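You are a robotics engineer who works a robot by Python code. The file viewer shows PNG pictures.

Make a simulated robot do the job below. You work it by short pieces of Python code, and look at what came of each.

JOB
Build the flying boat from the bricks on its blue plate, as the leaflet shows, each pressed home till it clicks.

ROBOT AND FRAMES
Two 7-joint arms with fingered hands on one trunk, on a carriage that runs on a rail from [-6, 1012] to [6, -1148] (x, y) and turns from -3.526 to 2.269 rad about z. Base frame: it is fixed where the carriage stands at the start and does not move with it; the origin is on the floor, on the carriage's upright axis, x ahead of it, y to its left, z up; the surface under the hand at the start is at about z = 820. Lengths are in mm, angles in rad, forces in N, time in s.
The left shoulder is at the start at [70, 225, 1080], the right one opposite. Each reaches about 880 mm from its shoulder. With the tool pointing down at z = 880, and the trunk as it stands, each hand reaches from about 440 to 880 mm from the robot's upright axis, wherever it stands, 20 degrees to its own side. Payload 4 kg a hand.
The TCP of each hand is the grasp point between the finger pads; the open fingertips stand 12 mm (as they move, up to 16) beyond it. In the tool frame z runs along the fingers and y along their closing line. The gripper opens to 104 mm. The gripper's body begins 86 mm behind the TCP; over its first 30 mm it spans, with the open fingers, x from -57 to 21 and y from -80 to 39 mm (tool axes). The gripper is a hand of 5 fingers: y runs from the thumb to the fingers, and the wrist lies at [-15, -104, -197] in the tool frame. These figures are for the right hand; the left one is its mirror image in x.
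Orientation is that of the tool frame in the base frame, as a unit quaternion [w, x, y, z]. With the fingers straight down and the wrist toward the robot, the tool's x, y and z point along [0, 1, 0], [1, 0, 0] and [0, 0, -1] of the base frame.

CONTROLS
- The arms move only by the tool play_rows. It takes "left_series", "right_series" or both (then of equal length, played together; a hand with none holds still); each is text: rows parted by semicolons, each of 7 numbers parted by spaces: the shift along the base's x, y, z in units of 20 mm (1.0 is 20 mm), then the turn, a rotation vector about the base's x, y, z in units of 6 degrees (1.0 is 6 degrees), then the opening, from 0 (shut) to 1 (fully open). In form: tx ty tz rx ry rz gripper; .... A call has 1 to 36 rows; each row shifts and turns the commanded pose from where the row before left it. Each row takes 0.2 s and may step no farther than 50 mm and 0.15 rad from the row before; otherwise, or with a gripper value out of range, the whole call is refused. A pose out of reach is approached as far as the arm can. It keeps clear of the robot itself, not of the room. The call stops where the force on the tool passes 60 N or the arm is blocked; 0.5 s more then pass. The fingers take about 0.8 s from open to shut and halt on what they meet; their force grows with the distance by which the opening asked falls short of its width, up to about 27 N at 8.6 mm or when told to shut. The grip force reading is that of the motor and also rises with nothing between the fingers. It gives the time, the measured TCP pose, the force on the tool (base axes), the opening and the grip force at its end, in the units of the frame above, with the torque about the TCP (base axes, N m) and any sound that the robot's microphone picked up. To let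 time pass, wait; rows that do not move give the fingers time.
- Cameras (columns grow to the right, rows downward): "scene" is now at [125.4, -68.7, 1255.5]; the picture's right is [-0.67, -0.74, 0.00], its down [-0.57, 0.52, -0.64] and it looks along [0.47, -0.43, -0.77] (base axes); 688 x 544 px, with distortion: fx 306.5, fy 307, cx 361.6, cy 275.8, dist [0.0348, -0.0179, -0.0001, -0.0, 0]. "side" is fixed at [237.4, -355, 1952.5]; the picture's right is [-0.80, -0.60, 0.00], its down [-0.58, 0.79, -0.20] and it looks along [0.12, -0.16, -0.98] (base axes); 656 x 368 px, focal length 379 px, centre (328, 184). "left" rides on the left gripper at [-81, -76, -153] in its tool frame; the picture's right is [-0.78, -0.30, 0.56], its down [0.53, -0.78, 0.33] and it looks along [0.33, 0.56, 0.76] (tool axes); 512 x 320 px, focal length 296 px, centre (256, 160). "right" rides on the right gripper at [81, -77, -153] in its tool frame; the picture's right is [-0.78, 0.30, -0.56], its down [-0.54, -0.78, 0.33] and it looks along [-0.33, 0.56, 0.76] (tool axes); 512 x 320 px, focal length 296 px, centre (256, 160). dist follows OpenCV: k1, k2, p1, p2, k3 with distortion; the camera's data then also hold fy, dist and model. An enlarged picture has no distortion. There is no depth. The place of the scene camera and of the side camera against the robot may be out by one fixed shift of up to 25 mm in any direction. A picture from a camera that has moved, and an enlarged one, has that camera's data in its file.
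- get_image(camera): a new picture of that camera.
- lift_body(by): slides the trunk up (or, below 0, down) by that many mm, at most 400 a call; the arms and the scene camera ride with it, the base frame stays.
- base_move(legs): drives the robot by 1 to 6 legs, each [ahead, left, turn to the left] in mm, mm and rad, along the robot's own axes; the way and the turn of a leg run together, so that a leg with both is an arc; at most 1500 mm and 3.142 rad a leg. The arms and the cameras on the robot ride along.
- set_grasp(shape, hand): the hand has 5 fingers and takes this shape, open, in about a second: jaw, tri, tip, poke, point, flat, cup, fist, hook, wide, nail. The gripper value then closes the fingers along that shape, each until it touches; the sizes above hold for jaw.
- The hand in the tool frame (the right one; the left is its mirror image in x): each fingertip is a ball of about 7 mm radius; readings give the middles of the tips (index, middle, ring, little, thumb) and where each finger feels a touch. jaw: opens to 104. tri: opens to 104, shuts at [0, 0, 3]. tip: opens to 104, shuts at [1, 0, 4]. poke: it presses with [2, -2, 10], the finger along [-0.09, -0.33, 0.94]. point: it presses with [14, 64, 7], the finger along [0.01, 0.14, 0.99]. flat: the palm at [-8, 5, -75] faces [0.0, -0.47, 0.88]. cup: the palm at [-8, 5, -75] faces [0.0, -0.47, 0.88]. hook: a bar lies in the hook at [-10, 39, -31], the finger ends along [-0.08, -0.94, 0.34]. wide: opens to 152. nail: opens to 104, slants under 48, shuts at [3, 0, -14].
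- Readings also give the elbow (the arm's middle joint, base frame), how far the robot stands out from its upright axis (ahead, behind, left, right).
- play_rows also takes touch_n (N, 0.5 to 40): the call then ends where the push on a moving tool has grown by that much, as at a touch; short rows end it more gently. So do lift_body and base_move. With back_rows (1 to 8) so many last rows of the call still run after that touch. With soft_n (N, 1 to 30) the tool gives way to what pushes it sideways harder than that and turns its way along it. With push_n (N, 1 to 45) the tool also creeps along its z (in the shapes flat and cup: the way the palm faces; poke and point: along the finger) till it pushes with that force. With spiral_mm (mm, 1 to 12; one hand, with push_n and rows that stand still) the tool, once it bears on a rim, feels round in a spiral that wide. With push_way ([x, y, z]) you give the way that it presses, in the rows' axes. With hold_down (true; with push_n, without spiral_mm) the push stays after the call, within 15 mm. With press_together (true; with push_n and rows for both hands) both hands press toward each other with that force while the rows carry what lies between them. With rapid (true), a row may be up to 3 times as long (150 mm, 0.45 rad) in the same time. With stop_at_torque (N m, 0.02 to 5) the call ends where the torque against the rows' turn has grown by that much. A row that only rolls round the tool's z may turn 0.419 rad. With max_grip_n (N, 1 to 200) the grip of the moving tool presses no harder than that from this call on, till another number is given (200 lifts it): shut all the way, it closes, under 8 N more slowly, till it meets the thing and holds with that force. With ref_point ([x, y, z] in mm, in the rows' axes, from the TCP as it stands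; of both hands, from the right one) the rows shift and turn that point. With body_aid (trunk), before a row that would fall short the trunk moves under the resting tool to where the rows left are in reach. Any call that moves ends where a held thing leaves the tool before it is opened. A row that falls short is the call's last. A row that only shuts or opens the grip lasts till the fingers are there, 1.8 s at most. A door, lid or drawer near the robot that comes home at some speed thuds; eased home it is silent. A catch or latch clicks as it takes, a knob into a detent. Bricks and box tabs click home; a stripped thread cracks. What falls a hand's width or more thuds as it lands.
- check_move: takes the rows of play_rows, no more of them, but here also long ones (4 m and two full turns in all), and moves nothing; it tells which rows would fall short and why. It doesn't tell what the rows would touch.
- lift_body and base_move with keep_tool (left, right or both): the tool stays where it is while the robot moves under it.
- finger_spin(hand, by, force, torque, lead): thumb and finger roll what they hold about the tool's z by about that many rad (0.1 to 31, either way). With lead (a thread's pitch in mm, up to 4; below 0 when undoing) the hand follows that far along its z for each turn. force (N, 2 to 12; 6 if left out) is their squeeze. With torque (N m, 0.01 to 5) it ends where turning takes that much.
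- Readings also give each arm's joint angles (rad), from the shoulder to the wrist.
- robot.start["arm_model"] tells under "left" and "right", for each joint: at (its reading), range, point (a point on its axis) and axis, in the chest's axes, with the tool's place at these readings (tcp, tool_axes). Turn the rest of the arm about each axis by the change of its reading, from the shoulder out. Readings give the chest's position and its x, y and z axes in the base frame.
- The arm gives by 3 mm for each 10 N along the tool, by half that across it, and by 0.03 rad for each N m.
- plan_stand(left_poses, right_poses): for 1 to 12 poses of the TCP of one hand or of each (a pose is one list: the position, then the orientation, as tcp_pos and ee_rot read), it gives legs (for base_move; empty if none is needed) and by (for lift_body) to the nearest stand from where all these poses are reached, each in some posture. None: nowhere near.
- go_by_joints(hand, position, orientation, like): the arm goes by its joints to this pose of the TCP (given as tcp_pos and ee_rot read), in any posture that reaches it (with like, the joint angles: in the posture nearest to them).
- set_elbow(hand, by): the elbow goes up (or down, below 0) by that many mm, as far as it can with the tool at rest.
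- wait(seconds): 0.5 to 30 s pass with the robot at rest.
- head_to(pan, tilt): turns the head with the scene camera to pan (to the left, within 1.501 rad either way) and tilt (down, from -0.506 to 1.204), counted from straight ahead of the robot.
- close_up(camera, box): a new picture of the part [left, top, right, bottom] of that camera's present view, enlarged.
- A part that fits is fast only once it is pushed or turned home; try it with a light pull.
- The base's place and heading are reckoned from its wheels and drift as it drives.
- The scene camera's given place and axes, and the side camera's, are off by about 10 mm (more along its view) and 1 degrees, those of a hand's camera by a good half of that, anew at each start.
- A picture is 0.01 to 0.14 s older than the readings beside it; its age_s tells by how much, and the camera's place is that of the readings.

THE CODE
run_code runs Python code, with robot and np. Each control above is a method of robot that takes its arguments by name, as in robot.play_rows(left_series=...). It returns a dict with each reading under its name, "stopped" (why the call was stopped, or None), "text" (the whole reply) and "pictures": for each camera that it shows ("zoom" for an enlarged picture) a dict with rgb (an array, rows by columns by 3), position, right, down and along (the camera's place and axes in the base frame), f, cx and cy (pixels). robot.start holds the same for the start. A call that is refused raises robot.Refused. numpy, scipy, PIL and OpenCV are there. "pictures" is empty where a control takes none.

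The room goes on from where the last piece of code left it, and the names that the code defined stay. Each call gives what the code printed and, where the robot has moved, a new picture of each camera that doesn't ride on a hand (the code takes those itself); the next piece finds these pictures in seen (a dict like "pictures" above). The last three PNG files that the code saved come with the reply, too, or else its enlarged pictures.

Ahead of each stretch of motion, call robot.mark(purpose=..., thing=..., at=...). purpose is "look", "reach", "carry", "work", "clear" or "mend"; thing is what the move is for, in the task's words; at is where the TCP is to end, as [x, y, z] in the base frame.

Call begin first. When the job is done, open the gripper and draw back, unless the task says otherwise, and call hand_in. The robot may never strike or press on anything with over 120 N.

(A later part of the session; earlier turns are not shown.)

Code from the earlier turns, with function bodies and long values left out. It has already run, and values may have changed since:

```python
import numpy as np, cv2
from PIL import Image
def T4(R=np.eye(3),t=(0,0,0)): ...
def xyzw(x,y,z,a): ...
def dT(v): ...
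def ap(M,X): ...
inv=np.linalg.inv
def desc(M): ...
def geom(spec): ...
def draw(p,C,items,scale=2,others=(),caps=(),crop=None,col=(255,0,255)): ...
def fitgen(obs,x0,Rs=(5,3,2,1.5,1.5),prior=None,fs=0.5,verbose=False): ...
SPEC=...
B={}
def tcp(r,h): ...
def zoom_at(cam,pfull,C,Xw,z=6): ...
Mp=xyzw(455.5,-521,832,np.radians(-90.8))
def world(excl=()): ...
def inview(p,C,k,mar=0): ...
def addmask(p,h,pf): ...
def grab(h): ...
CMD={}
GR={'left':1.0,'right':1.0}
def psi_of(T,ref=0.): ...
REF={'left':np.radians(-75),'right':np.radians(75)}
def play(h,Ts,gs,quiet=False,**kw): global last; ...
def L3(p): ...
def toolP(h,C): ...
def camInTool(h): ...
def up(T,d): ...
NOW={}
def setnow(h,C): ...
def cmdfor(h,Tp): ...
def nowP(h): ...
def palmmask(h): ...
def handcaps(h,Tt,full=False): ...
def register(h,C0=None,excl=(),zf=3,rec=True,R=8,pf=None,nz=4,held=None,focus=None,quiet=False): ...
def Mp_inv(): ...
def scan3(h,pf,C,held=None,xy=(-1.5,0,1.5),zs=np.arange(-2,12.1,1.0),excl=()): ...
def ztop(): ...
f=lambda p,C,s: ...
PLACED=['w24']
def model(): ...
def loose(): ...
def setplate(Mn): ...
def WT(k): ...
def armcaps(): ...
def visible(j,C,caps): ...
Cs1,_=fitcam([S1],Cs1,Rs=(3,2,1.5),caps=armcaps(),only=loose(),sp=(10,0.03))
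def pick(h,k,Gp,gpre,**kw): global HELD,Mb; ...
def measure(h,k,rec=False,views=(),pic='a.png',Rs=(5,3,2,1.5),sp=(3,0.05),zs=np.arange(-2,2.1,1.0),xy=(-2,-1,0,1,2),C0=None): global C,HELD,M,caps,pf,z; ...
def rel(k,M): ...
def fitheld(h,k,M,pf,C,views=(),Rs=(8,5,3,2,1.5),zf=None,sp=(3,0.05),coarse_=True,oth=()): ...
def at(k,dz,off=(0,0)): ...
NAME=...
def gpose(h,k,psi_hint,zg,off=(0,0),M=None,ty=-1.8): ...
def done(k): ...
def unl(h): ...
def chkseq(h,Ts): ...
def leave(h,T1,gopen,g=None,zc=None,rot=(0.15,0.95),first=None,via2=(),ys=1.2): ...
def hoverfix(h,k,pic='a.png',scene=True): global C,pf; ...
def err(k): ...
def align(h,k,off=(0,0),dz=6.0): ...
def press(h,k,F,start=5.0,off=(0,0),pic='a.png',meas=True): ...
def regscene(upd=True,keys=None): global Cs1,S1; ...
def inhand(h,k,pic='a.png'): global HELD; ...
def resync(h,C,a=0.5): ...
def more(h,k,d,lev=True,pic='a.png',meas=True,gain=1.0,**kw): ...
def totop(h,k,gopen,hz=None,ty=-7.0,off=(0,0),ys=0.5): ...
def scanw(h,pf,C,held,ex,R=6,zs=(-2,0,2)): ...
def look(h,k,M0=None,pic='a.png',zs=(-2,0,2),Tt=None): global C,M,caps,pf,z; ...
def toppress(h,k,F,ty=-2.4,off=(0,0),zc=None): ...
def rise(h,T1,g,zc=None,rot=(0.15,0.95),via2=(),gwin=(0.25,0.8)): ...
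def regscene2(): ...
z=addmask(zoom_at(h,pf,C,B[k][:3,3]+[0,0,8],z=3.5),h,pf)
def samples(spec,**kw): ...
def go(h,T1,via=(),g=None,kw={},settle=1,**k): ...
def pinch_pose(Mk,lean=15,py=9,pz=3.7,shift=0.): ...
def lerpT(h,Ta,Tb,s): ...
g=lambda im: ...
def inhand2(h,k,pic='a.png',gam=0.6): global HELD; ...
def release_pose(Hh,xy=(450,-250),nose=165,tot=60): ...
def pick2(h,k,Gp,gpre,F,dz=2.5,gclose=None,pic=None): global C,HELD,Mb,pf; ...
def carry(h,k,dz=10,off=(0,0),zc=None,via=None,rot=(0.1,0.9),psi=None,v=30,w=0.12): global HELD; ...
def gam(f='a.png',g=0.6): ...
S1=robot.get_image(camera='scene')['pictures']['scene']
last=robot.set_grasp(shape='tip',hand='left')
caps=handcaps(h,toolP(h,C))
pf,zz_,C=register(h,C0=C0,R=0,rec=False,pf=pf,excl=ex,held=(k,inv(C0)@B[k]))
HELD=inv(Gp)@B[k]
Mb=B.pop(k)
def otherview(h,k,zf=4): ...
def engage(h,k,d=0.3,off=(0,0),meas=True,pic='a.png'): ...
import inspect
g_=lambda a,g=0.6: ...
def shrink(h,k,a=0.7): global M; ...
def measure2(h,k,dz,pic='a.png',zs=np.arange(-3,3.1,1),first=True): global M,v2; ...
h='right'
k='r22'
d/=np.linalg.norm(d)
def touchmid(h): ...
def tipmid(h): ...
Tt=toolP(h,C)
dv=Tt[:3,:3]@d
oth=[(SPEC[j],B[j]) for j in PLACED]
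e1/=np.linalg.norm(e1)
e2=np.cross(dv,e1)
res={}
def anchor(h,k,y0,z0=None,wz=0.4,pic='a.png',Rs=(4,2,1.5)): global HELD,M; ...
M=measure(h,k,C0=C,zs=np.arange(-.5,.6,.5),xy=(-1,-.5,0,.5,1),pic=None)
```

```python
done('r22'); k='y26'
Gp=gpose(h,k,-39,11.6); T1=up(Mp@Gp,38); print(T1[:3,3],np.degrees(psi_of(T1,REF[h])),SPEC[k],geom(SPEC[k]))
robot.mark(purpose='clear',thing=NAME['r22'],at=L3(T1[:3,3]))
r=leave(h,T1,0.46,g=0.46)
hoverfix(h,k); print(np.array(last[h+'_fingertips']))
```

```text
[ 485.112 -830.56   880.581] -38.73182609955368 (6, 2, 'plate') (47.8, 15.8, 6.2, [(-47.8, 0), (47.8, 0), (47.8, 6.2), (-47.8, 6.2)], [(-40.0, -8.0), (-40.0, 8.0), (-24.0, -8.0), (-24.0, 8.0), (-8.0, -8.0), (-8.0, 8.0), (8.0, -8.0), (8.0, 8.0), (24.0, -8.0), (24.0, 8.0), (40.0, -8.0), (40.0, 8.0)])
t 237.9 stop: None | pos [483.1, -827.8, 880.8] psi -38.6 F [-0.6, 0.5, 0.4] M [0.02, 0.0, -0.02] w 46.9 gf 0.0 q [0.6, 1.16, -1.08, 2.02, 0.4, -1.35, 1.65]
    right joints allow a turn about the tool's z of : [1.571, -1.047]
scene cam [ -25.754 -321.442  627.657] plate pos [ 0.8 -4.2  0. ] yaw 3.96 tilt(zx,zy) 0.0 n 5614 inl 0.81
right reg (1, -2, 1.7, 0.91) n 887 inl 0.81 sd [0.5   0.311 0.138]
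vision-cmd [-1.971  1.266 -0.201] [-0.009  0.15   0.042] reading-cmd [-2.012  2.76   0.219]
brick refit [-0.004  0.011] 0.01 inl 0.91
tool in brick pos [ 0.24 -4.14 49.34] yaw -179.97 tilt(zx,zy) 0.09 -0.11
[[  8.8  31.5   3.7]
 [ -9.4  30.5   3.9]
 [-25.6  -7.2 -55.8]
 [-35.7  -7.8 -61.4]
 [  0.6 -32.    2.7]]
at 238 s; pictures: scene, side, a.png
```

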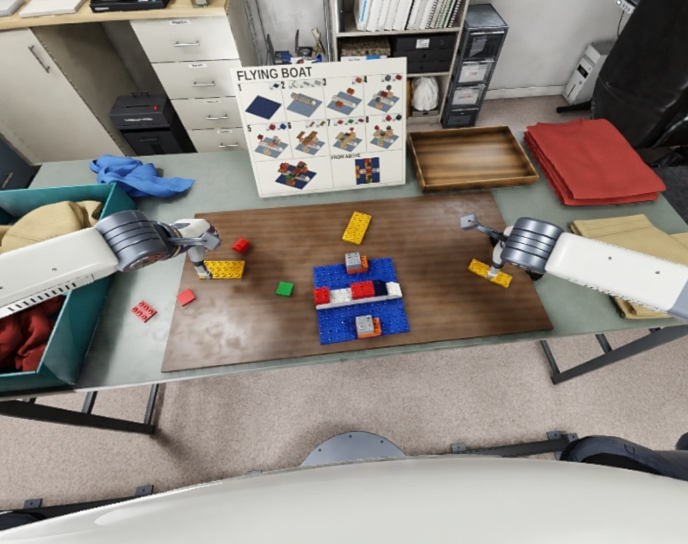

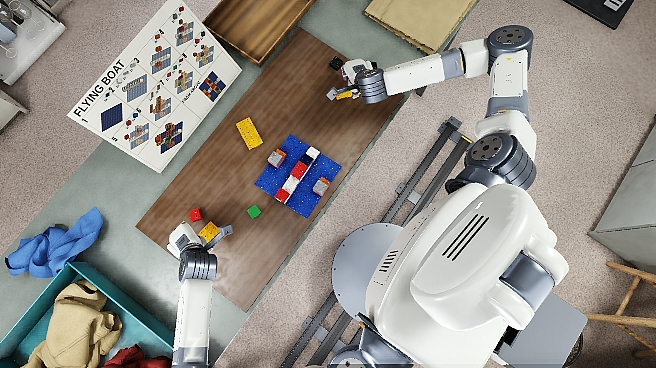

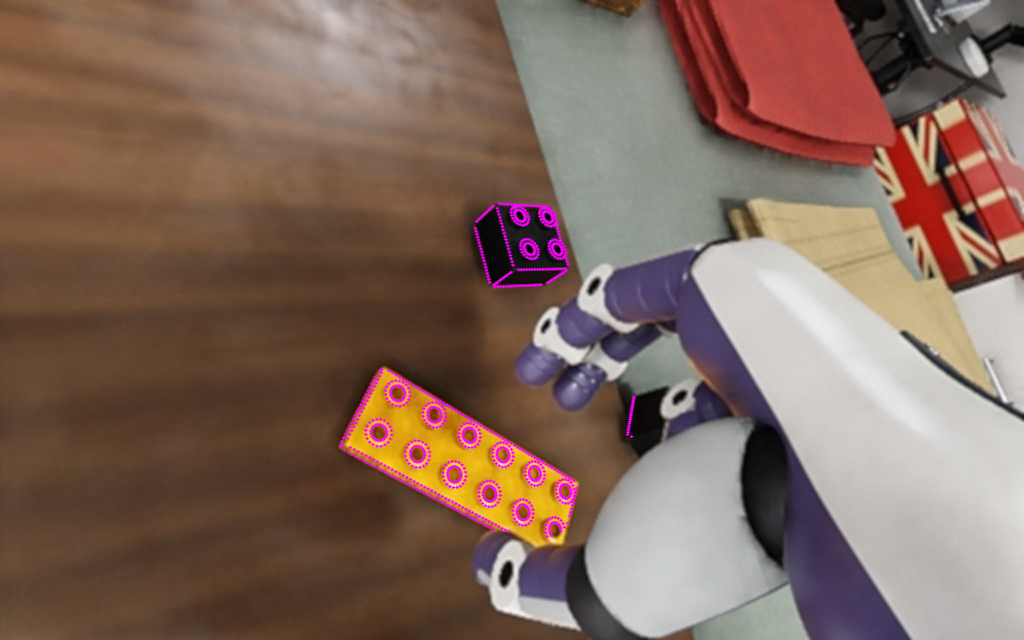

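```python
resync(h,C)
Gp=gpose(h,k,-39,8.9,ty=-0.9)@dT([0,0,0,np.radians(-1.4),0,0])
robot.mark(purpose='reach',thing=NAME[k],at=L3((Mp@Gp)[:3,3]))
r=pick2(h,k,Gp,0.43,12,dz=4.0,pic='a.png'); print(HELD[:3,3],touchmid(h),tipmid(h))
```

```text
t 239.0 stop: None | pos [486.4, -831.1, 845.2] psi -38.6 F [-0.5, -0.3, 1.0] M [0.03, -0.03, -0.02] w 44.3 gf 0.0 q [0.55, 1.12, -1.11, 1.94, 0.3, -1.29, 1.69]
    right joints allow a turn about the tool's z of : [1.745, -1.047]
right reg None n 857 inl 0.77 sd [0.375 0.248 0.142]
refit [-0.006  0.006] inl 0.88 tool - wanted [0.419 0.146 4.659]
t 240.6 stop: None | pos [486.5, -829.8, 843.9] psi -38.7 F [1.2, -0.6, 4.7] M [0.04, 0.06, -0.02] w 30.9 gf 4.7 q [0.55, 1.11, -1.11, 1.93, 0.3, -1.29, 1.69]
    left_mean force : [-0.23, 0.02, -0.19]
    right_mean force : [-0.39, 0.46, 5.02]
    right_touch : [[7.4, 16.8, 6.3], [-9.3, 17.0, 6.2], None, None, [0.9, -19.1, 7.6]]
    right joints allow a turn about the tool's z of : [1.745, -1.047]
[[7.6, 21.2, 3.3], [-9.0, 22.2, 3.0], [-0.1, -20.4, 1.6]]
held fit n 668 inl 0.88 med 0.19 sd [0.118 0.111 0.191] [0.213 0.194 0.099]
  moved in hand pos [ 1.18  0.63 -3.  ] yaw 1.15 tilt(zx,zy) -0.01 -0.30 | tool in brick [-1.212 -1.442 11.912]
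tips in part [[-8.4, 20.0, 9.0], [8.2, 20.6, 9.3], [-1.5, -21.8, 9.9]]
[-1.185  1.236 11.938] -1.1000000000000014 0.6500000000000004
at 241 s; pictures: scene, side, a.png
```

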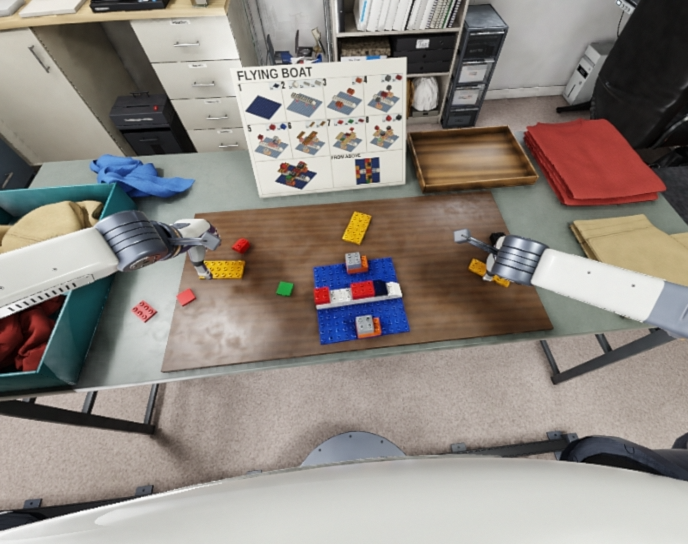

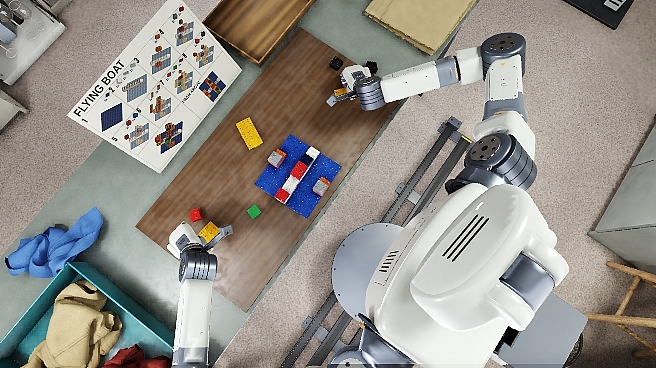

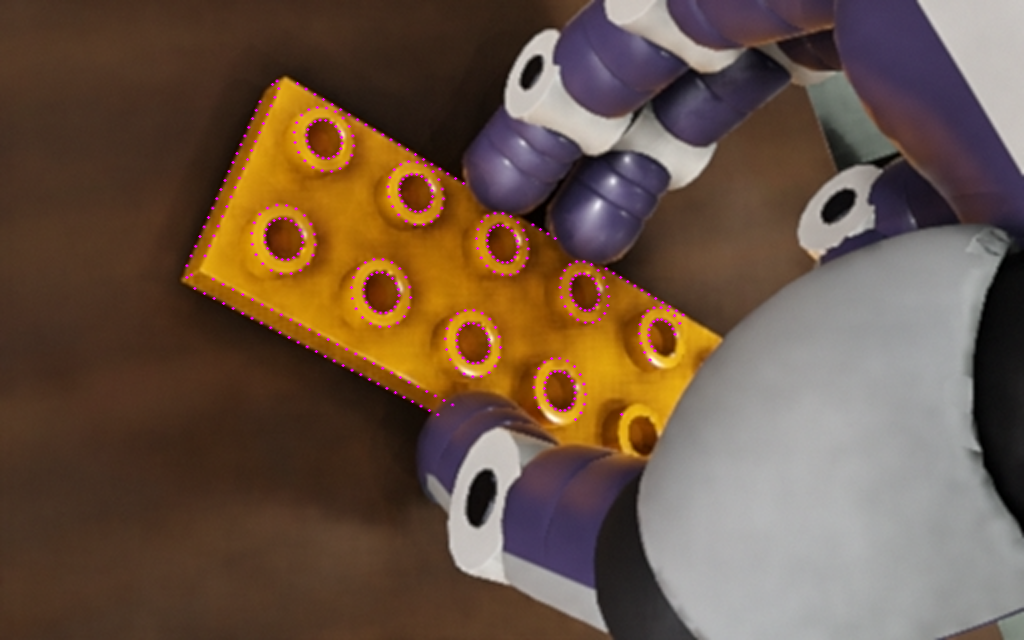

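```python
robot.mark(purpose='carry',thing=NAME[k],at=L3((Mp@at(k,0))[:3,3]))
T0=CMD[h].copy(); r=play(h,[up(T0,d_) for d_ in (1.5,2.5,3,5,7,7)],[0]*6)
print(np.array(r[h+'_fingertips'])[[0,1,4]].tolist())
inhand2(h,k,gam=0.7); print(HELD[:3,3],touchmid(h),tipmid(h))
```

```text
t 242.3 stop: None | pos [486.1, -831.5, 847.7] psi -38.8 F [0.6, 0.0, 1.3] M [0.0, 0.01, 0.01] w 24.0 gf 4.5 q [0.55, 1.12, -1.1, 1.95, 0.31, -1.3, 1.69]
    right_touch : [[7.7, 13.5, 5.9], [-6.7, 15.8, 8.4], None, None, [2.3, -12.9, 7.4]]
    right joints allow a turn about the tool's z of : [1.745, -1.047]
[[8.2, 18.9, 4.0], [-9.3, 18.9, 3.6], [-0.3, -15.3, 2.2]]
moved in hand [-0.789 -0.293  0.01 ] [ 2.029 -0.445 -1.073] inl 0.51 tips in brick [[-8.5, 18.1, 7.7], [-0.1, -16.1, 10.0]]
[-0.402  0.928 11.921] 0.875 1.799999999999999
at 242 s; pictures: scene, side, a.png
```

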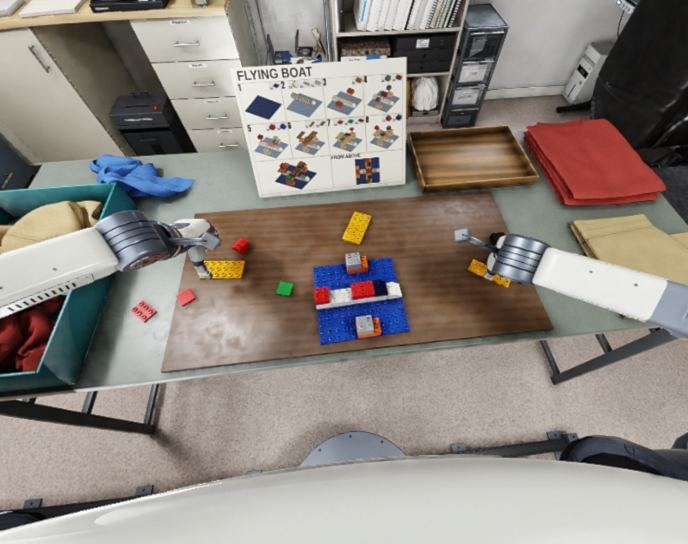

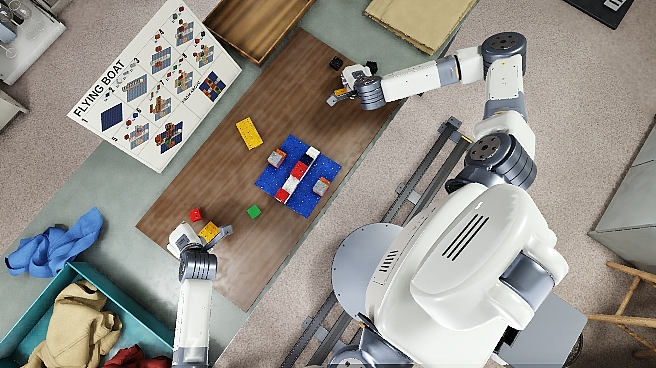

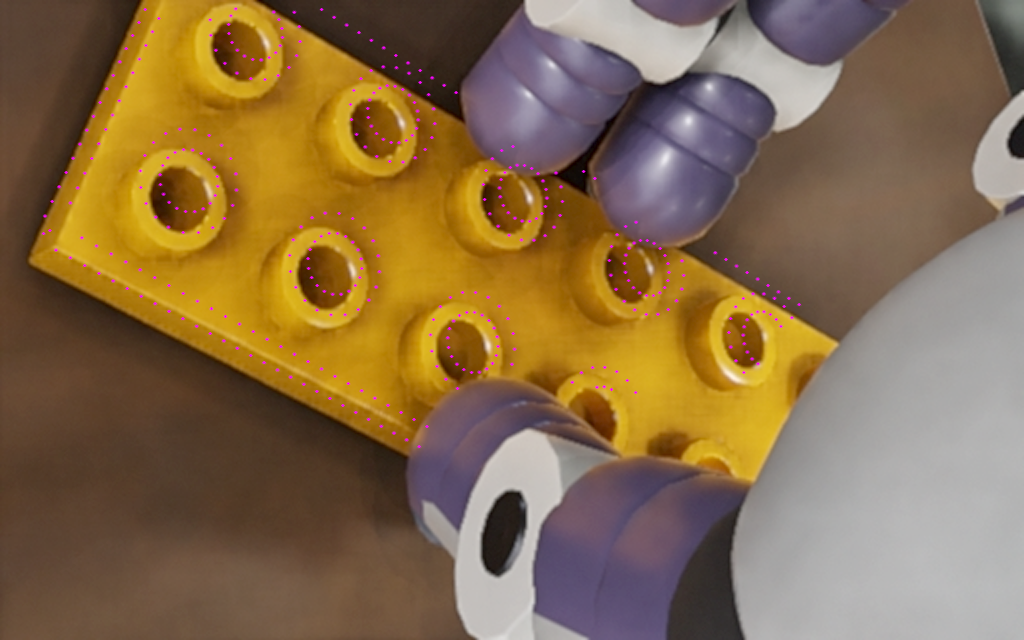

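```python
B[k]=Mb.copy()
robot.mark(purpose='mend',thing=NAME[k],at=L3((Mp@Gp)[:3,3]))
G0=gpose(h,k,-39,9.0,ty=-0.9)@dT([0,0,0,np.radians(0.6),0,0])
T0=CMD[h].copy(); T1=cmdfor(h,G0)
r=play(h,[T0,T0]+[up(T1,d_) for d_ in (5,3,1,0,-0.7,-0.7,-0.7)],[0.43]*9)
print(np.array(r[h+'_fingertips'])[[0,1,4]].tolist())
pf=grab(h); C0,b=scan3(h,pf,up(G0,2)@camInTool(h),None,xy=(-2,-1,0,1,2),zs=np.arange(-3,3.1,1)); pf,zz_,C=register(h,C0=C0,R=0,rec=False,pf=pf); print(desc(inv(B[k])@toolP(h,C)))
z=addmask(zoom_at(h,pf,C,B[k][:3,3]+[0,0,8],z=3),h,pf); Image.fromarray(g_(draw(z,C,[(SPEC[k],B[k])],caps=handcaps(h,toolP(h,C))),0.7)).save('a.png')
```

```text
t 245.1 stop: None | pos [485.3, -830.1, 844.3] psi -39.2 F [0.0, -0.9, 8.0] M [0.02, 0.03, 0.02] w 44.3 gf 0.1 q [0.55, 1.11, -1.1, 1.92, 0.35, -1.28, 1.68]
    left_mean force : [0.1, -0.23, -0.04]
    right_mean force : [-0.17, -0.47, 7.96]
    right_touch : [[13.0, 31.5, 12.4], [-12.8, 28.0, 12.3], None, None, [3.6, -33.5, 12.1]]
    right joints allow a turn about the tool's z of : [1.745, -1.047]
[[8.3, 29.2, 3.3], [-9.7, 28.4, 4.1], [-0.2, -29.7, 3.1]]
right reg None n 845 inl 0.54 sd [0.496 0.391 0.182]
pos [-1.35 -0.29 12.73] yaw 178.78 tilt(zx,zy) -1.64 -1.49
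at 245 s; pictures: scene, side, a.png
```

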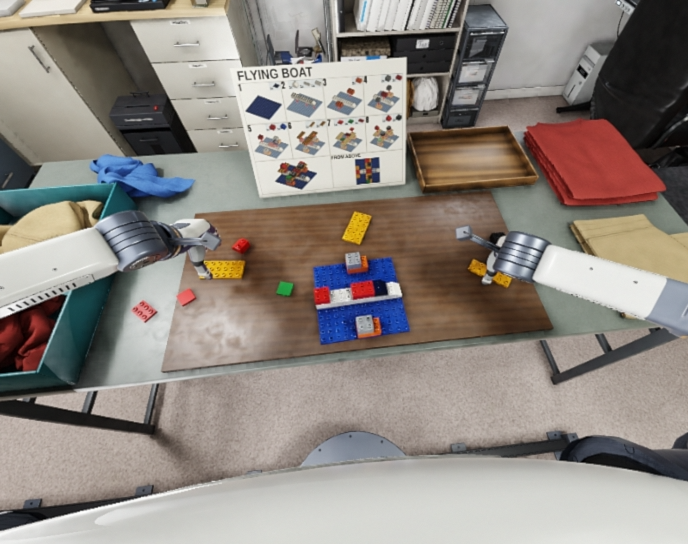

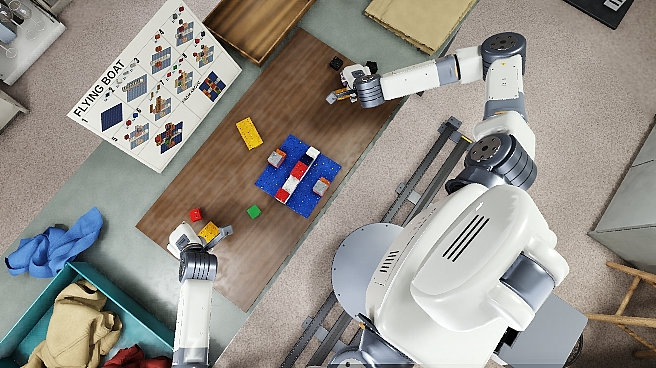

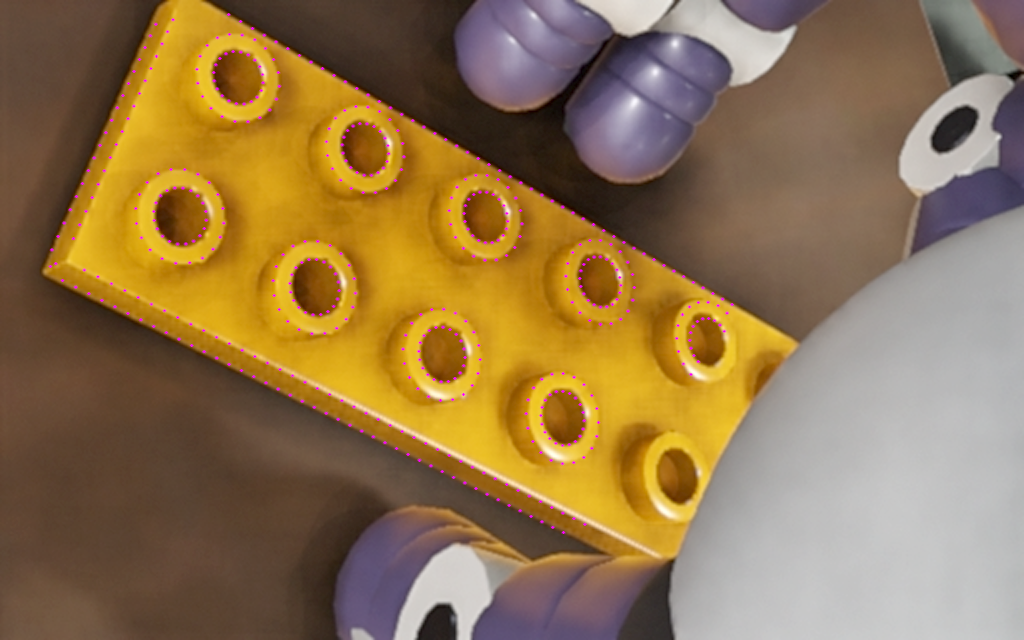

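```python
T1=cmdfor(h,gpose(h,k,-39,26,ty=0))
r=play(h,[up(CMD[h],6),T4(T1[:3,:3],T1[:3,3]-[0,0,4]),T1],[0.43]*3)
last=robot.set_grasp(shape='nail',hand=h); GR[h]=1.0; print(last[h+'_fingertips'],last[h+'_width'])
r=play(h,[up(T1,d_) for d_ in (0,-2,-4,-6,-6)],[0.8,0.55,0.42,0.42,0.42]); print(np.array(r[h+'_fingertips']).tolist())
pf=grab(h); Image.fromarray(g_(pf['rgb'],0.7)).resize((1024,640),Image.LANCZOS).save('a.png')
zz=zoom_at('scene',S1,Cs1,B[k][:3,3]+[0,0,20],z=6); Image.fromarray(g_(zz['rgb'],0.8)).save('b.png')
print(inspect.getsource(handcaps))
```

```text
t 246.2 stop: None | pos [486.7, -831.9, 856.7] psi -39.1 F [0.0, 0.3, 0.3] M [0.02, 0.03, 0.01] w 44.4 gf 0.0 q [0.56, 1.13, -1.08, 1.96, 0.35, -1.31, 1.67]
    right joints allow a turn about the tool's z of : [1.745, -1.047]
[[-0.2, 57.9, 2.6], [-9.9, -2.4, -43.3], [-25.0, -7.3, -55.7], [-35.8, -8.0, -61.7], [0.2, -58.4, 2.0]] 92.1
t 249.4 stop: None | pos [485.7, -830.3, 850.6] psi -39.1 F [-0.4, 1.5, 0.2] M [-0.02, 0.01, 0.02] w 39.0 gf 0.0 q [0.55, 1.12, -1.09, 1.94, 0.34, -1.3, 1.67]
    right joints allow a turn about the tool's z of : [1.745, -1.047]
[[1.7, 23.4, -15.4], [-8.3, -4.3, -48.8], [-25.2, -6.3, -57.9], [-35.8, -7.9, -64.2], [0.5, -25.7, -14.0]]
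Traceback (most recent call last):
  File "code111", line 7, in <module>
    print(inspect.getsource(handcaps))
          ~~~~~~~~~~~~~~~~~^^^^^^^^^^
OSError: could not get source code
at 249 s; pictures: scene, side, a.png, b.png
```

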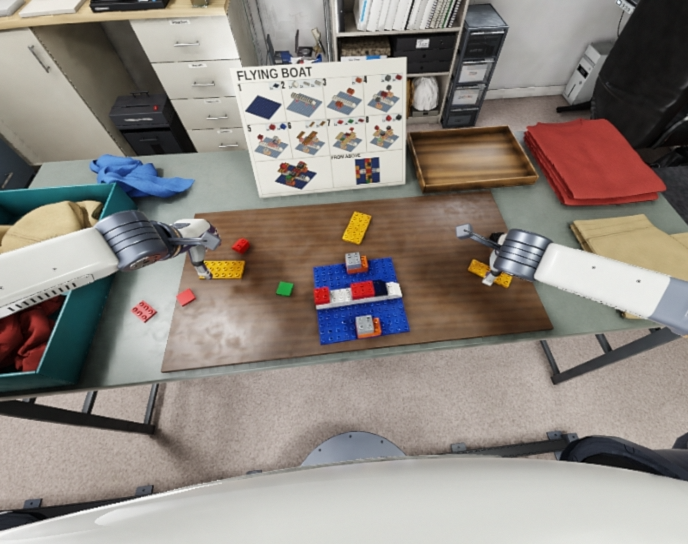

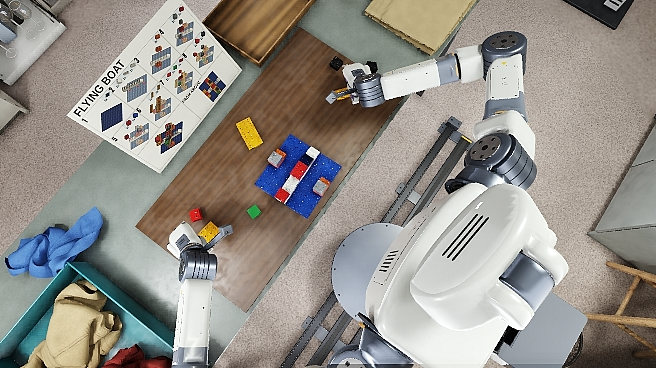

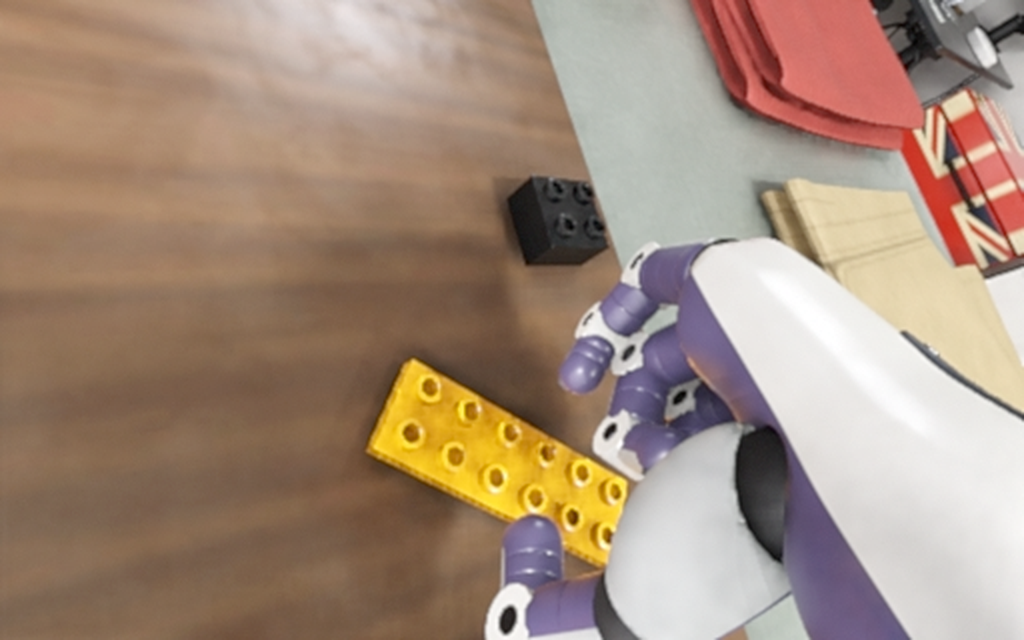

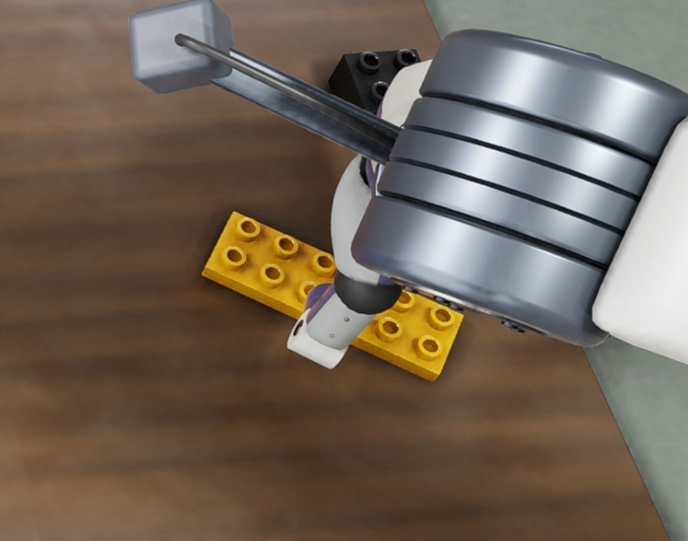

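```python
Cc=camInTool(h); print(Cc.round(3), pf['f'],pf['cx'],pf['cy'])
def ray_x(px,py,xp):
    d_=Cc[:3,:3]@np.array([(px-pf['cx'])/pf['f'],(py-pf['cy'])/pf['f'],1]); t=(xp-Cc[0,3])/d_[0]; return Cc[:3,3]+t*d_
for nm,(px,py),xp in [('mid DIP',(305,216),-2),('mid DIP low',(299,219),-2),('mid PIP',(314,177),-2),('thumb IP',(255,310),9),('index DIP',(294,161),9),('index tip',(290.5,186),1.7),('thumb tip',(266,270),0.5)]: print(nm,ray_x(px,py,xp))
zz=robot.close_up(camera='right',box=[200,140,400,265])['pictures']['zoom']; Image.fromarray(g_(zz['rgb'],0.7)).resize((1024,640),Image.LANCZOS).save('a.png')
```

```text
[[  -0.783   -0.532   -0.322   90.703]
 [   0.299   -0.776    0.555  -73.317]
 [  -0.545    0.339    0.767 -155.691]
 [   0.       0.       0.       1.   ]] 296.4 256.0 160.0
mid DIP [ -2.      3.693 -31.232]
mid DIP low [ -2.      2.799 -26.348]
mid PIP [ -2.     31.131 -31.05 ]
thumb IP [  9.    -50.855 -25.159]
index DIP [  9.     40.635 -21.132]
index tip [  1.7    27.826 -13.701]
thumb tip [  0.5   -27.429 -11.183]
at 249 s; pictures: a.png
```

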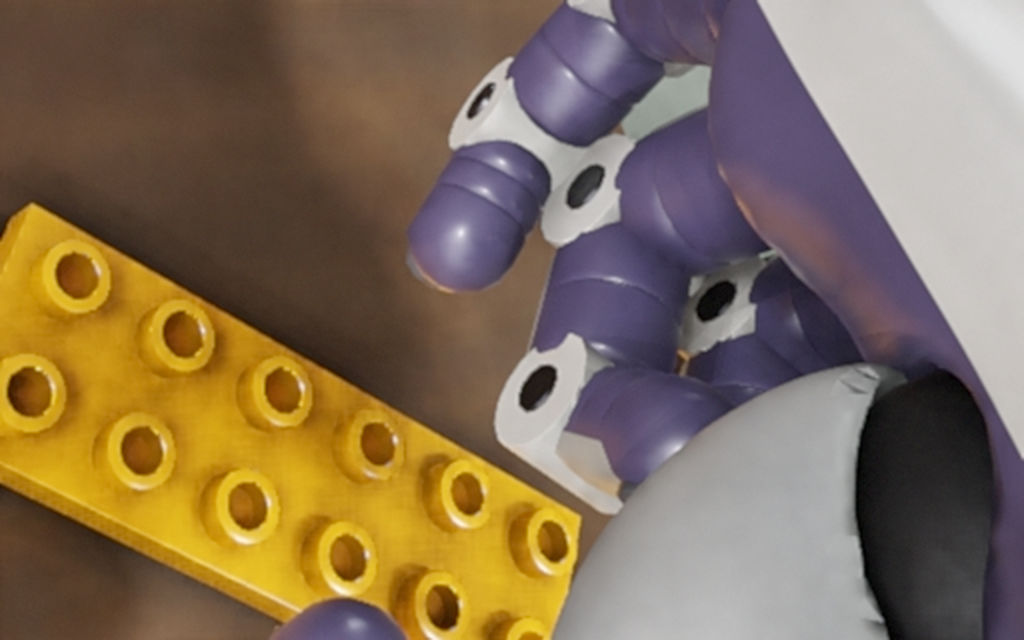

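```python
C0=nowP(h)@camInTool(h); pf=grab(h); C0,b=scan3(h,pf,C0,None,xy=(-3,-2,-1,0,1,2,3),zs=np.arange(-3,3.1,1)); pf,zz_,C=register(h,C0=C0,R=0,rec=False,pf=pf); caps=handcaps(h,toolP(h,C))
z=addmask(zoom_at(h,pf,C,B[k][:3,3]+[0,0,8],z=2.6),h,pf); Bk=B[k].copy()
x,i=fitgen(lambda x:[(z,C,SPEC[k],Bk@xyzw(x[0],x[1],0,x[2]),(),caps,dict(step=1))],np.zeros(3),Rs=(4,2,1.5)); print(x,i['inl'])
B[k]=Bk@xyzw(x[0],x[1],0,x[2]); setnow(h,C); print(desc(inv(B[k])@toolP(h,C)))
def npose(h,k,psi,zg=-7.0,off=(0,0),M=None,tilt=0.8):
    s=1 if h=='right' else -1
    return gpose(h,k,psi,zg,off,M,ty=0)@dT([0,0,0,np.radians(tilt),0,0])@T4(t=(-1.1*s,1.15-0.2*tilt,0))
Gp=npose(h,k,-39)
robot.mark(purpose='reach',thing=NAME[k],at=L3((Mp@Gp)[:3,3]))
r=go(h,cmdfor(h,up(Gp,3.0)),g=0.42,v=12)
T1=CMD[h].copy(); r=play(h,[T1]*4,[0.42]*4,push_n=3); print(np.array(r[h+'_fingertips'])[[0,1,4]].tolist()); print(r['text'][-500:])
pf=grab(h); C0,b=scan3(h,pf,Gp@camInTool(h),None,xy=(-2,-1,0,1,2),zs=np.arange(-3,3.1,1)); pf,zz_,C=register(h,C0=C0,R=0,rec=False,pf=pf); print(desc(inv(B[k])@toolP(h,C)))
z=addmask(zoom_at(h,pf,C,B[k][:3,3]+[0,0,8],z=2.6),h,pf); Image.fromarray(g_(draw(z,C,[(SPEC[k],B[k])],caps=handcaps(h,toolP(h,C))),0.7)).save('a.png')
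```

```text
right reg None n 838 inl 0.54 sd [0.525 0.423 0.198]
[-0.091  0.065  0.004] 0.6924342105263158
pos [-1.09  0.42 20.34] yaw 178.62 tilt(zx,zy) -1.25 -0.99
t 250.5 stop: None | pos [485.6, -834.2, 826.4] psi -37.5 F [-0.4, 0.7, 0.2] M [0.04, -0.04, 0.01] w 43.3 gf 0.1 q [0.55, 1.09, -1.13, 1.88, 0.3, -1.25, 1.67]
    right joints allow a turn about the tool's z of : [1.745, -1.047]
t 251.5 stop: None | pos [485.8, -832.8, 825.5] psi -37.6 F [-1.0, 0.3, 3.8] M [-0.01, 0.01, -0.04] w 43.7 gf 0.1 q [0.55, 1.09, -1.13, 1.88, 0.3, -1.25, 1.67]
    left_mean force : [0.17, 0.31, -0.16]
    right_mean force : [0.02, -0.26, 0.99]
    right_touch : [[5.2, 24.5, -5.2], None, None, None, [-2.9, -24.4, -6.3]]
    right joints allow a turn about the tool's z of : [1.745, -1.047]
[[1.4, 29.1, -14.4], [-8.9, -4.5, -46.8], [0.8, -30.2, -15.0]]
4.5, -5.2], -, -, -, [-2.9, -24.4, -6.3]]
right_joint angles: [0.545, 1.087, -1.133, 1.876, 0.297, -1.251, 1.669]
right_elbow: [174.8, -978.2, 1133.5]
right joints allow a turn about the tool's z of: [1.745, -1.047]
trunk travel left (down, up): [-775.0, 165.0]
robot x, y, heading: [2.5, -455.5, 0.007]
stands out: [615.0, 228.0, 1693.0, 907.0]
chest position: [1.3, -460.7, 1281.4]
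chest axes: [[1.0, 0.0064, 0.0004], [-0.0064, 1.0, -0.0002], [-0.0004, 0.0002, 1.0]]
head pan, tilt: [-0.122, 1.019]
right reg None n 775 inl 0.59 sd [0.436 0.304 0.189]
pos [ 0.26  1.26 -6.15] yaw -179.84 tilt(zx,zy) 0.29 -0.23
at 252 s; pictures: scene, side, a.png
```

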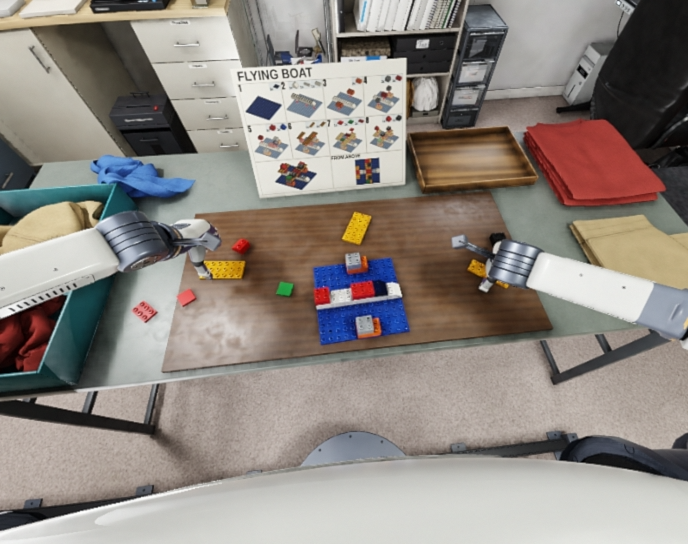

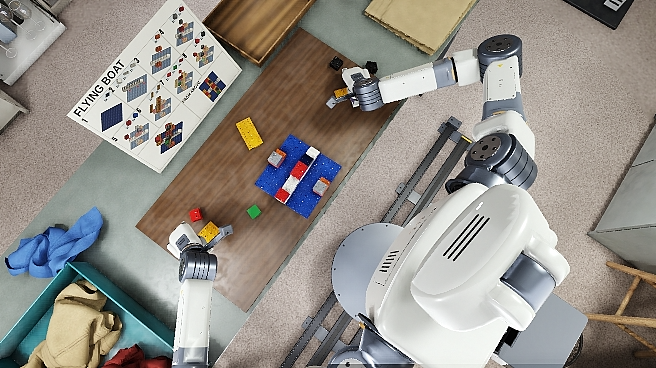

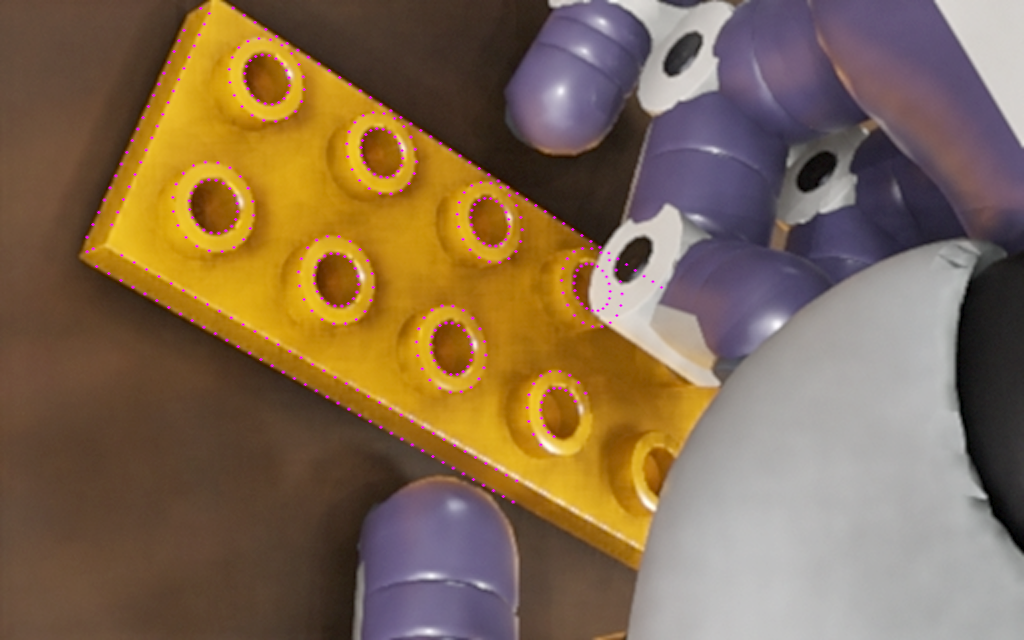

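```python
Tt0=toolP(h,C); setnow(h,C)
T1=CMD[h].copy(); r=play(h,[T1],[0.0],push_n=3,max_grip_n=6); print(np.array(r[h+'_fingertips'])[[0,4]].tolist())
HELD=inv(Tt0)@B[k]; Mb=B.pop(k)
robot.mark(purpose='carry',thing=NAME[k],at=L3((Mp@at(k,0))[:3,3]))
r=play(h,[up(T1,d_) for d_ in (4,10,12)],[0.0]*3); print(np.array(r[h+'_fingertips'])[[0,4]].tolist())
NOW.pop(h,None); inhand(h,k); print(desc(HELD))
```

```text
t 252.3 stop: None | pos [486.4, -833.5, 825.7] psi -37.6 F [1.3, -1.6, 2.1] M [-0.03, -0.03, -0.03] w 31.8 gf 0.0 q [0.55, 1.09, -1.13, 1.87, 0.3, -1.25, 1.67]
    right_touch : [[4.8, 16.8, -6.5], None, None, None, [2.2, -17.7, -11.7]]
    right joints allow a turn about the tool's z of : [1.745, -1.047]
[[2.7, 20.6, -14.2], [2.1, -23.7, -14.4]]
t 253.4 stop: None | pos [484.8, -831.9, 835.6] psi -37.5 F [-0.5, -0.4, 0.3] M [0.0, 0.03, 0.01] w 25.2 gf 6.0 q [0.55, 1.1, -1.12, 1.91, 0.31, -1.27, 1.66]
    right_touch : [[-0.8, 14.4, -8.3], None, None, None, [-1.0, -16.5, -6.9]]
    right joints allow a turn about the tool's z of : [1.745, -1.047]
[[3.6, 19.2, -13.9], [3.0, -22.4, -14.2]]
held fit n 632 inl 0.90 med 0.18 sd [0.092 0.094 0.166] [0.228 0.229 0.103]
  moved in hand pos [-0.38  0.12 -2.69] yaw -0.34 tilt(zx,zy) -6.40 -3.12 | tool in brick [ 0.245  0.95  -3.563]
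pos [ 0.63 -1.15 -3.45] yaw -179.47 tilt(zx,zy) 6.12 -3.33
at 253 s; pictures: scene, side, a.png
```

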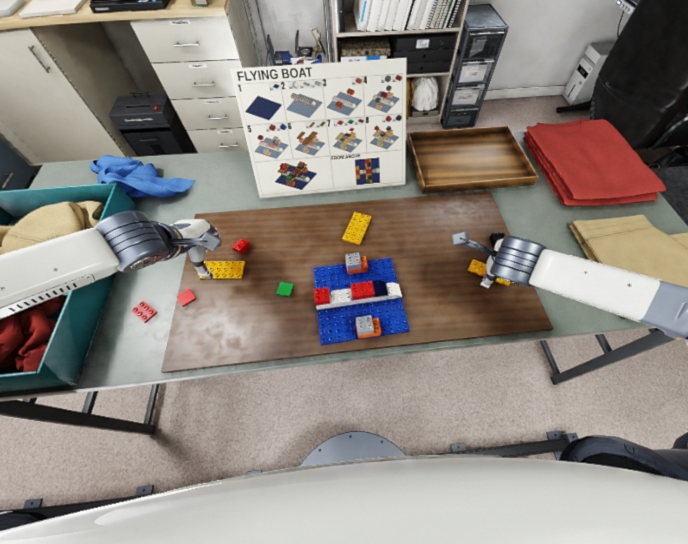

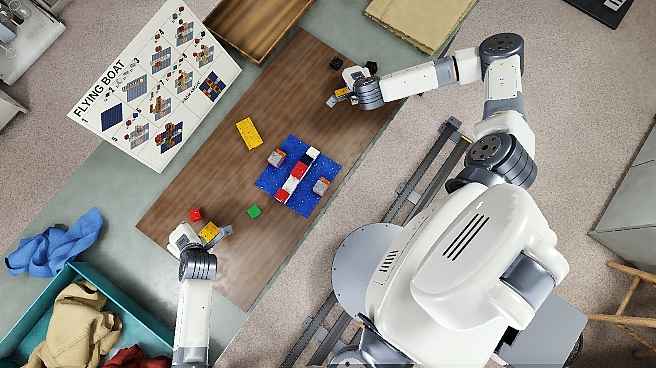

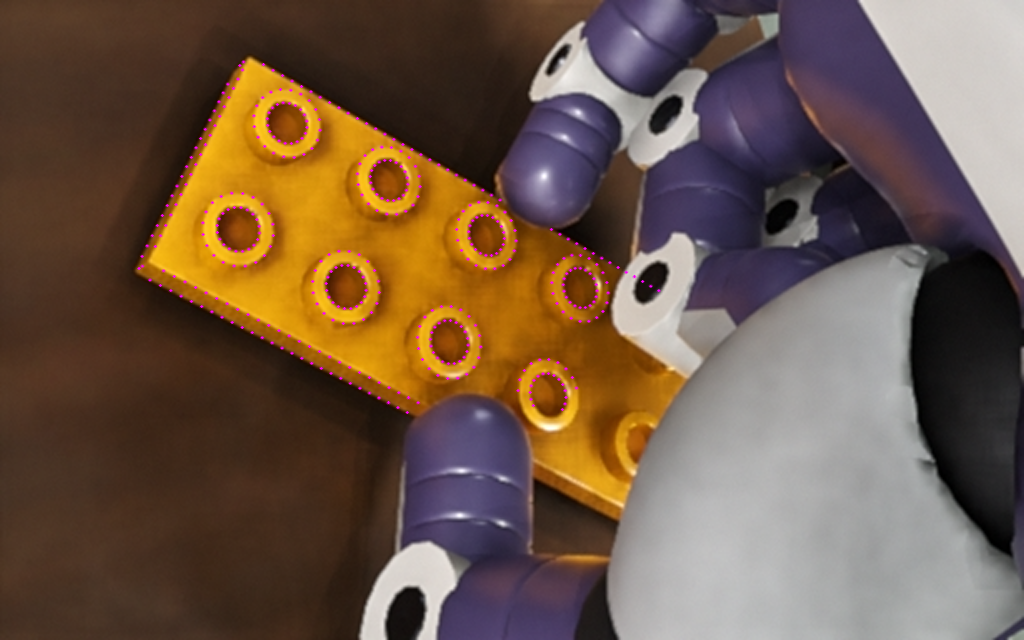

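```python
cor=np.array([[sx*47.8,sy*15.8,0] for sx in(-1,1) for sy in(-1,1)])
print(ap(HELD,cor).round(1))
Tt=tcp(last,h); print((ap(Tt@HELD,cor)[:,2]-831.5).round(1))
print('touch in part',ap(inv(HELD),np.array([last[h+'_touch'][0],last[h+'_touch'][4]])).round(1), 'tips',ap(inv(HELD),np.array(last[h+'_fingertips'])[[0,4]]).round(1))
zz=zoom_at('scene',S1,Cs1,Mb[:3,3]+[0,0,10],z=8); Image.fromarray(g_(zz['rgb'],0.8)).save('b.png')
zz=robot.close_up(camera='right',box=[220,170,340,300])['pictures']['zoom']; Image.fromarray(g_(zz['rgb'],0.7)).resize((2*zz['rgb'].shape[1],2*zz['rgb'].shape[0]),Image.LANCZOS).save('a.png')
```

```text
[[ 48.2 -16.5   2.6]
 [ 48.1  15.1   0.7]
 [-46.9 -17.4  -7.6]
 [-46.9  14.2  -9.5]]
[ 0.4  2.6 12.5 14.7]
touch in part [[  1.8  15.8   3.8]
 [  2.1 -15.1   4.1]] tips [[ -2.   20.9   9.5]
 [ -1.  -20.6  12.2]]
at 253 s; pictures: b.png, a.png
```

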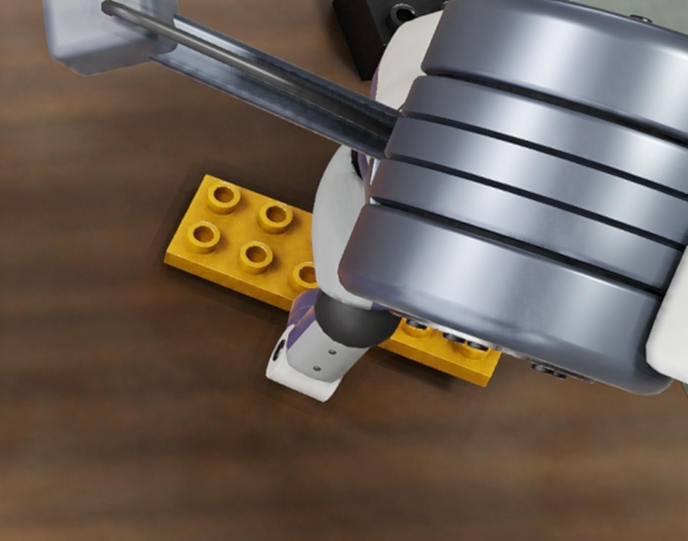

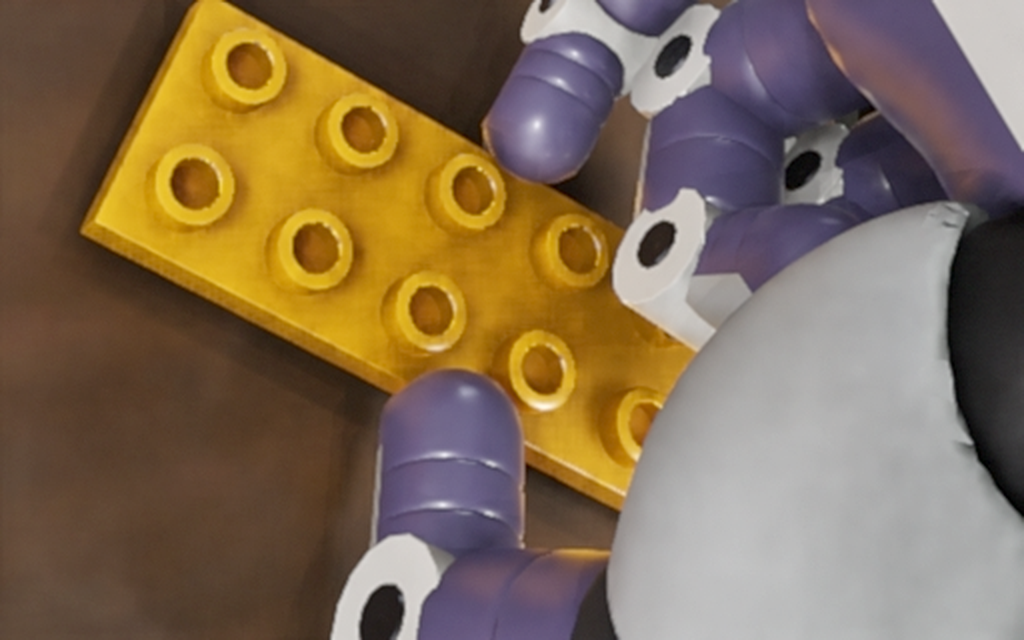

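```python
robot.mark(purpose='mend',thing=NAME[k],at=L3((Mp@Gp)[:3,3]))
T0=CMD[h].copy()
r=play(h,[up(T0,-4),up(T0,-7.5),up(T0,-7.8),up(T0,-7.8),up(T0,-10),up(T0,-11)],[0,0,0.36,0.36,0.36,0.36])
T1=CMD[h].copy(); r=play(h,[T1]*3,[0.36]*3,push_n=3); print(np.array(r[h+'_fingertips'])[[0,4]].tolist())
r=play(h,[T1]*6,[0.0]*6,push_n=3,max_grip_n=9); print(np.array(r[h+'_fingertips'])[[0,4]].tolist())
HELD=inv(Tt0)@Mb; inhand(h,k); print(desc(HELD)); print('touch in part',ap(inv(HELD),np.array([last[h+'_touch'][0],last[h+'_touch'][4]])).round(1), 'tips',ap(inv(HELD),np.array(last[h+'_fingertips'])[[0,4]]).round(1))
```

```text
t 255.6 stop: None | pos [486.2, -832.1, 826.0] psi -37.5 F [1.7, 0.0, 2.4] M [0.02, -0.04, 0.0] w 37.5 gf 0.1 q [0.54, 1.09, -1.13, 1.88, 0.29, -1.25, 1.67]
    right_touch : [[5.4, 21.9, -6.9], None, None, None, None]
    right joints allow a turn about the tool's z of : [1.745, -1.047]
t 256.3 stop: None | pos [486.1, -832.1, 825.8] psi -37.5 F [-0.6, 1.0, 1.9] M [0.02, -0.03, 0.03] w 37.9 gf 0.0 q [0.54, 1.09, -1.13, 1.88, 0.29, -1.25, 1.67]
    left_mean force : [0.08, 0.11, -0.13]
    right_mean force : [0.71, 0.61, 2.57]
    right_touch : [[5.4, 22.2, -7.5], None, None, None, None]
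    right joints allow a turn about the tool's z of : [1.745, -1.047]
[[2.2, 26.0, -14.0], [2.3, -26.8, -14.6]]
t 258.1 stop: None | pos [484.5, -832.8, 823.9] psi -37.5 F [-1.0, 0.4, 3.6] M [-0.02, 0.02, 0.03] w 27.7 gf 9.1 q [0.54, 1.09, -1.13, 1.88, 0.3, -1.25, 1.67]
    left_mean force : [0.12, -0.15, 0.04]
    right_mean force : [0.15, -0.24, 2.71]
    right_touch : [[-0.1, 15.7, -9.7], None, None, None, [0.1, -15.9, -10.0]]
    right joints allow a turn about the tool's z of : [1.745, -1.047]
[[2.5, 20.8, -14.2], [2.0, -21.8, -14.4]]
held fit n 643 inl 0.87 med 0.16 sd [0.114 0.102 0.159] [0.179 0.187 0.101]
  moved in hand pos [-1.75  1.47  0.96] yaw 1.15 tilt(zx,zy) 1.11 0.24 | tool in brick [ 2.144 -0.217 -7.064]
pos [ 1.97  0.18 -7.11] yaw 179.01 tilt(zx,zy) -1.39 0.01
touch in part [[  2.3  15.5   2.6]
 [  1.5 -16.1   2.9]] tips [[ -0.3  20.6   7.1]
 [ -0.6 -22.    7.3]]
at 258 s; pictures: scene, side, a.png
```

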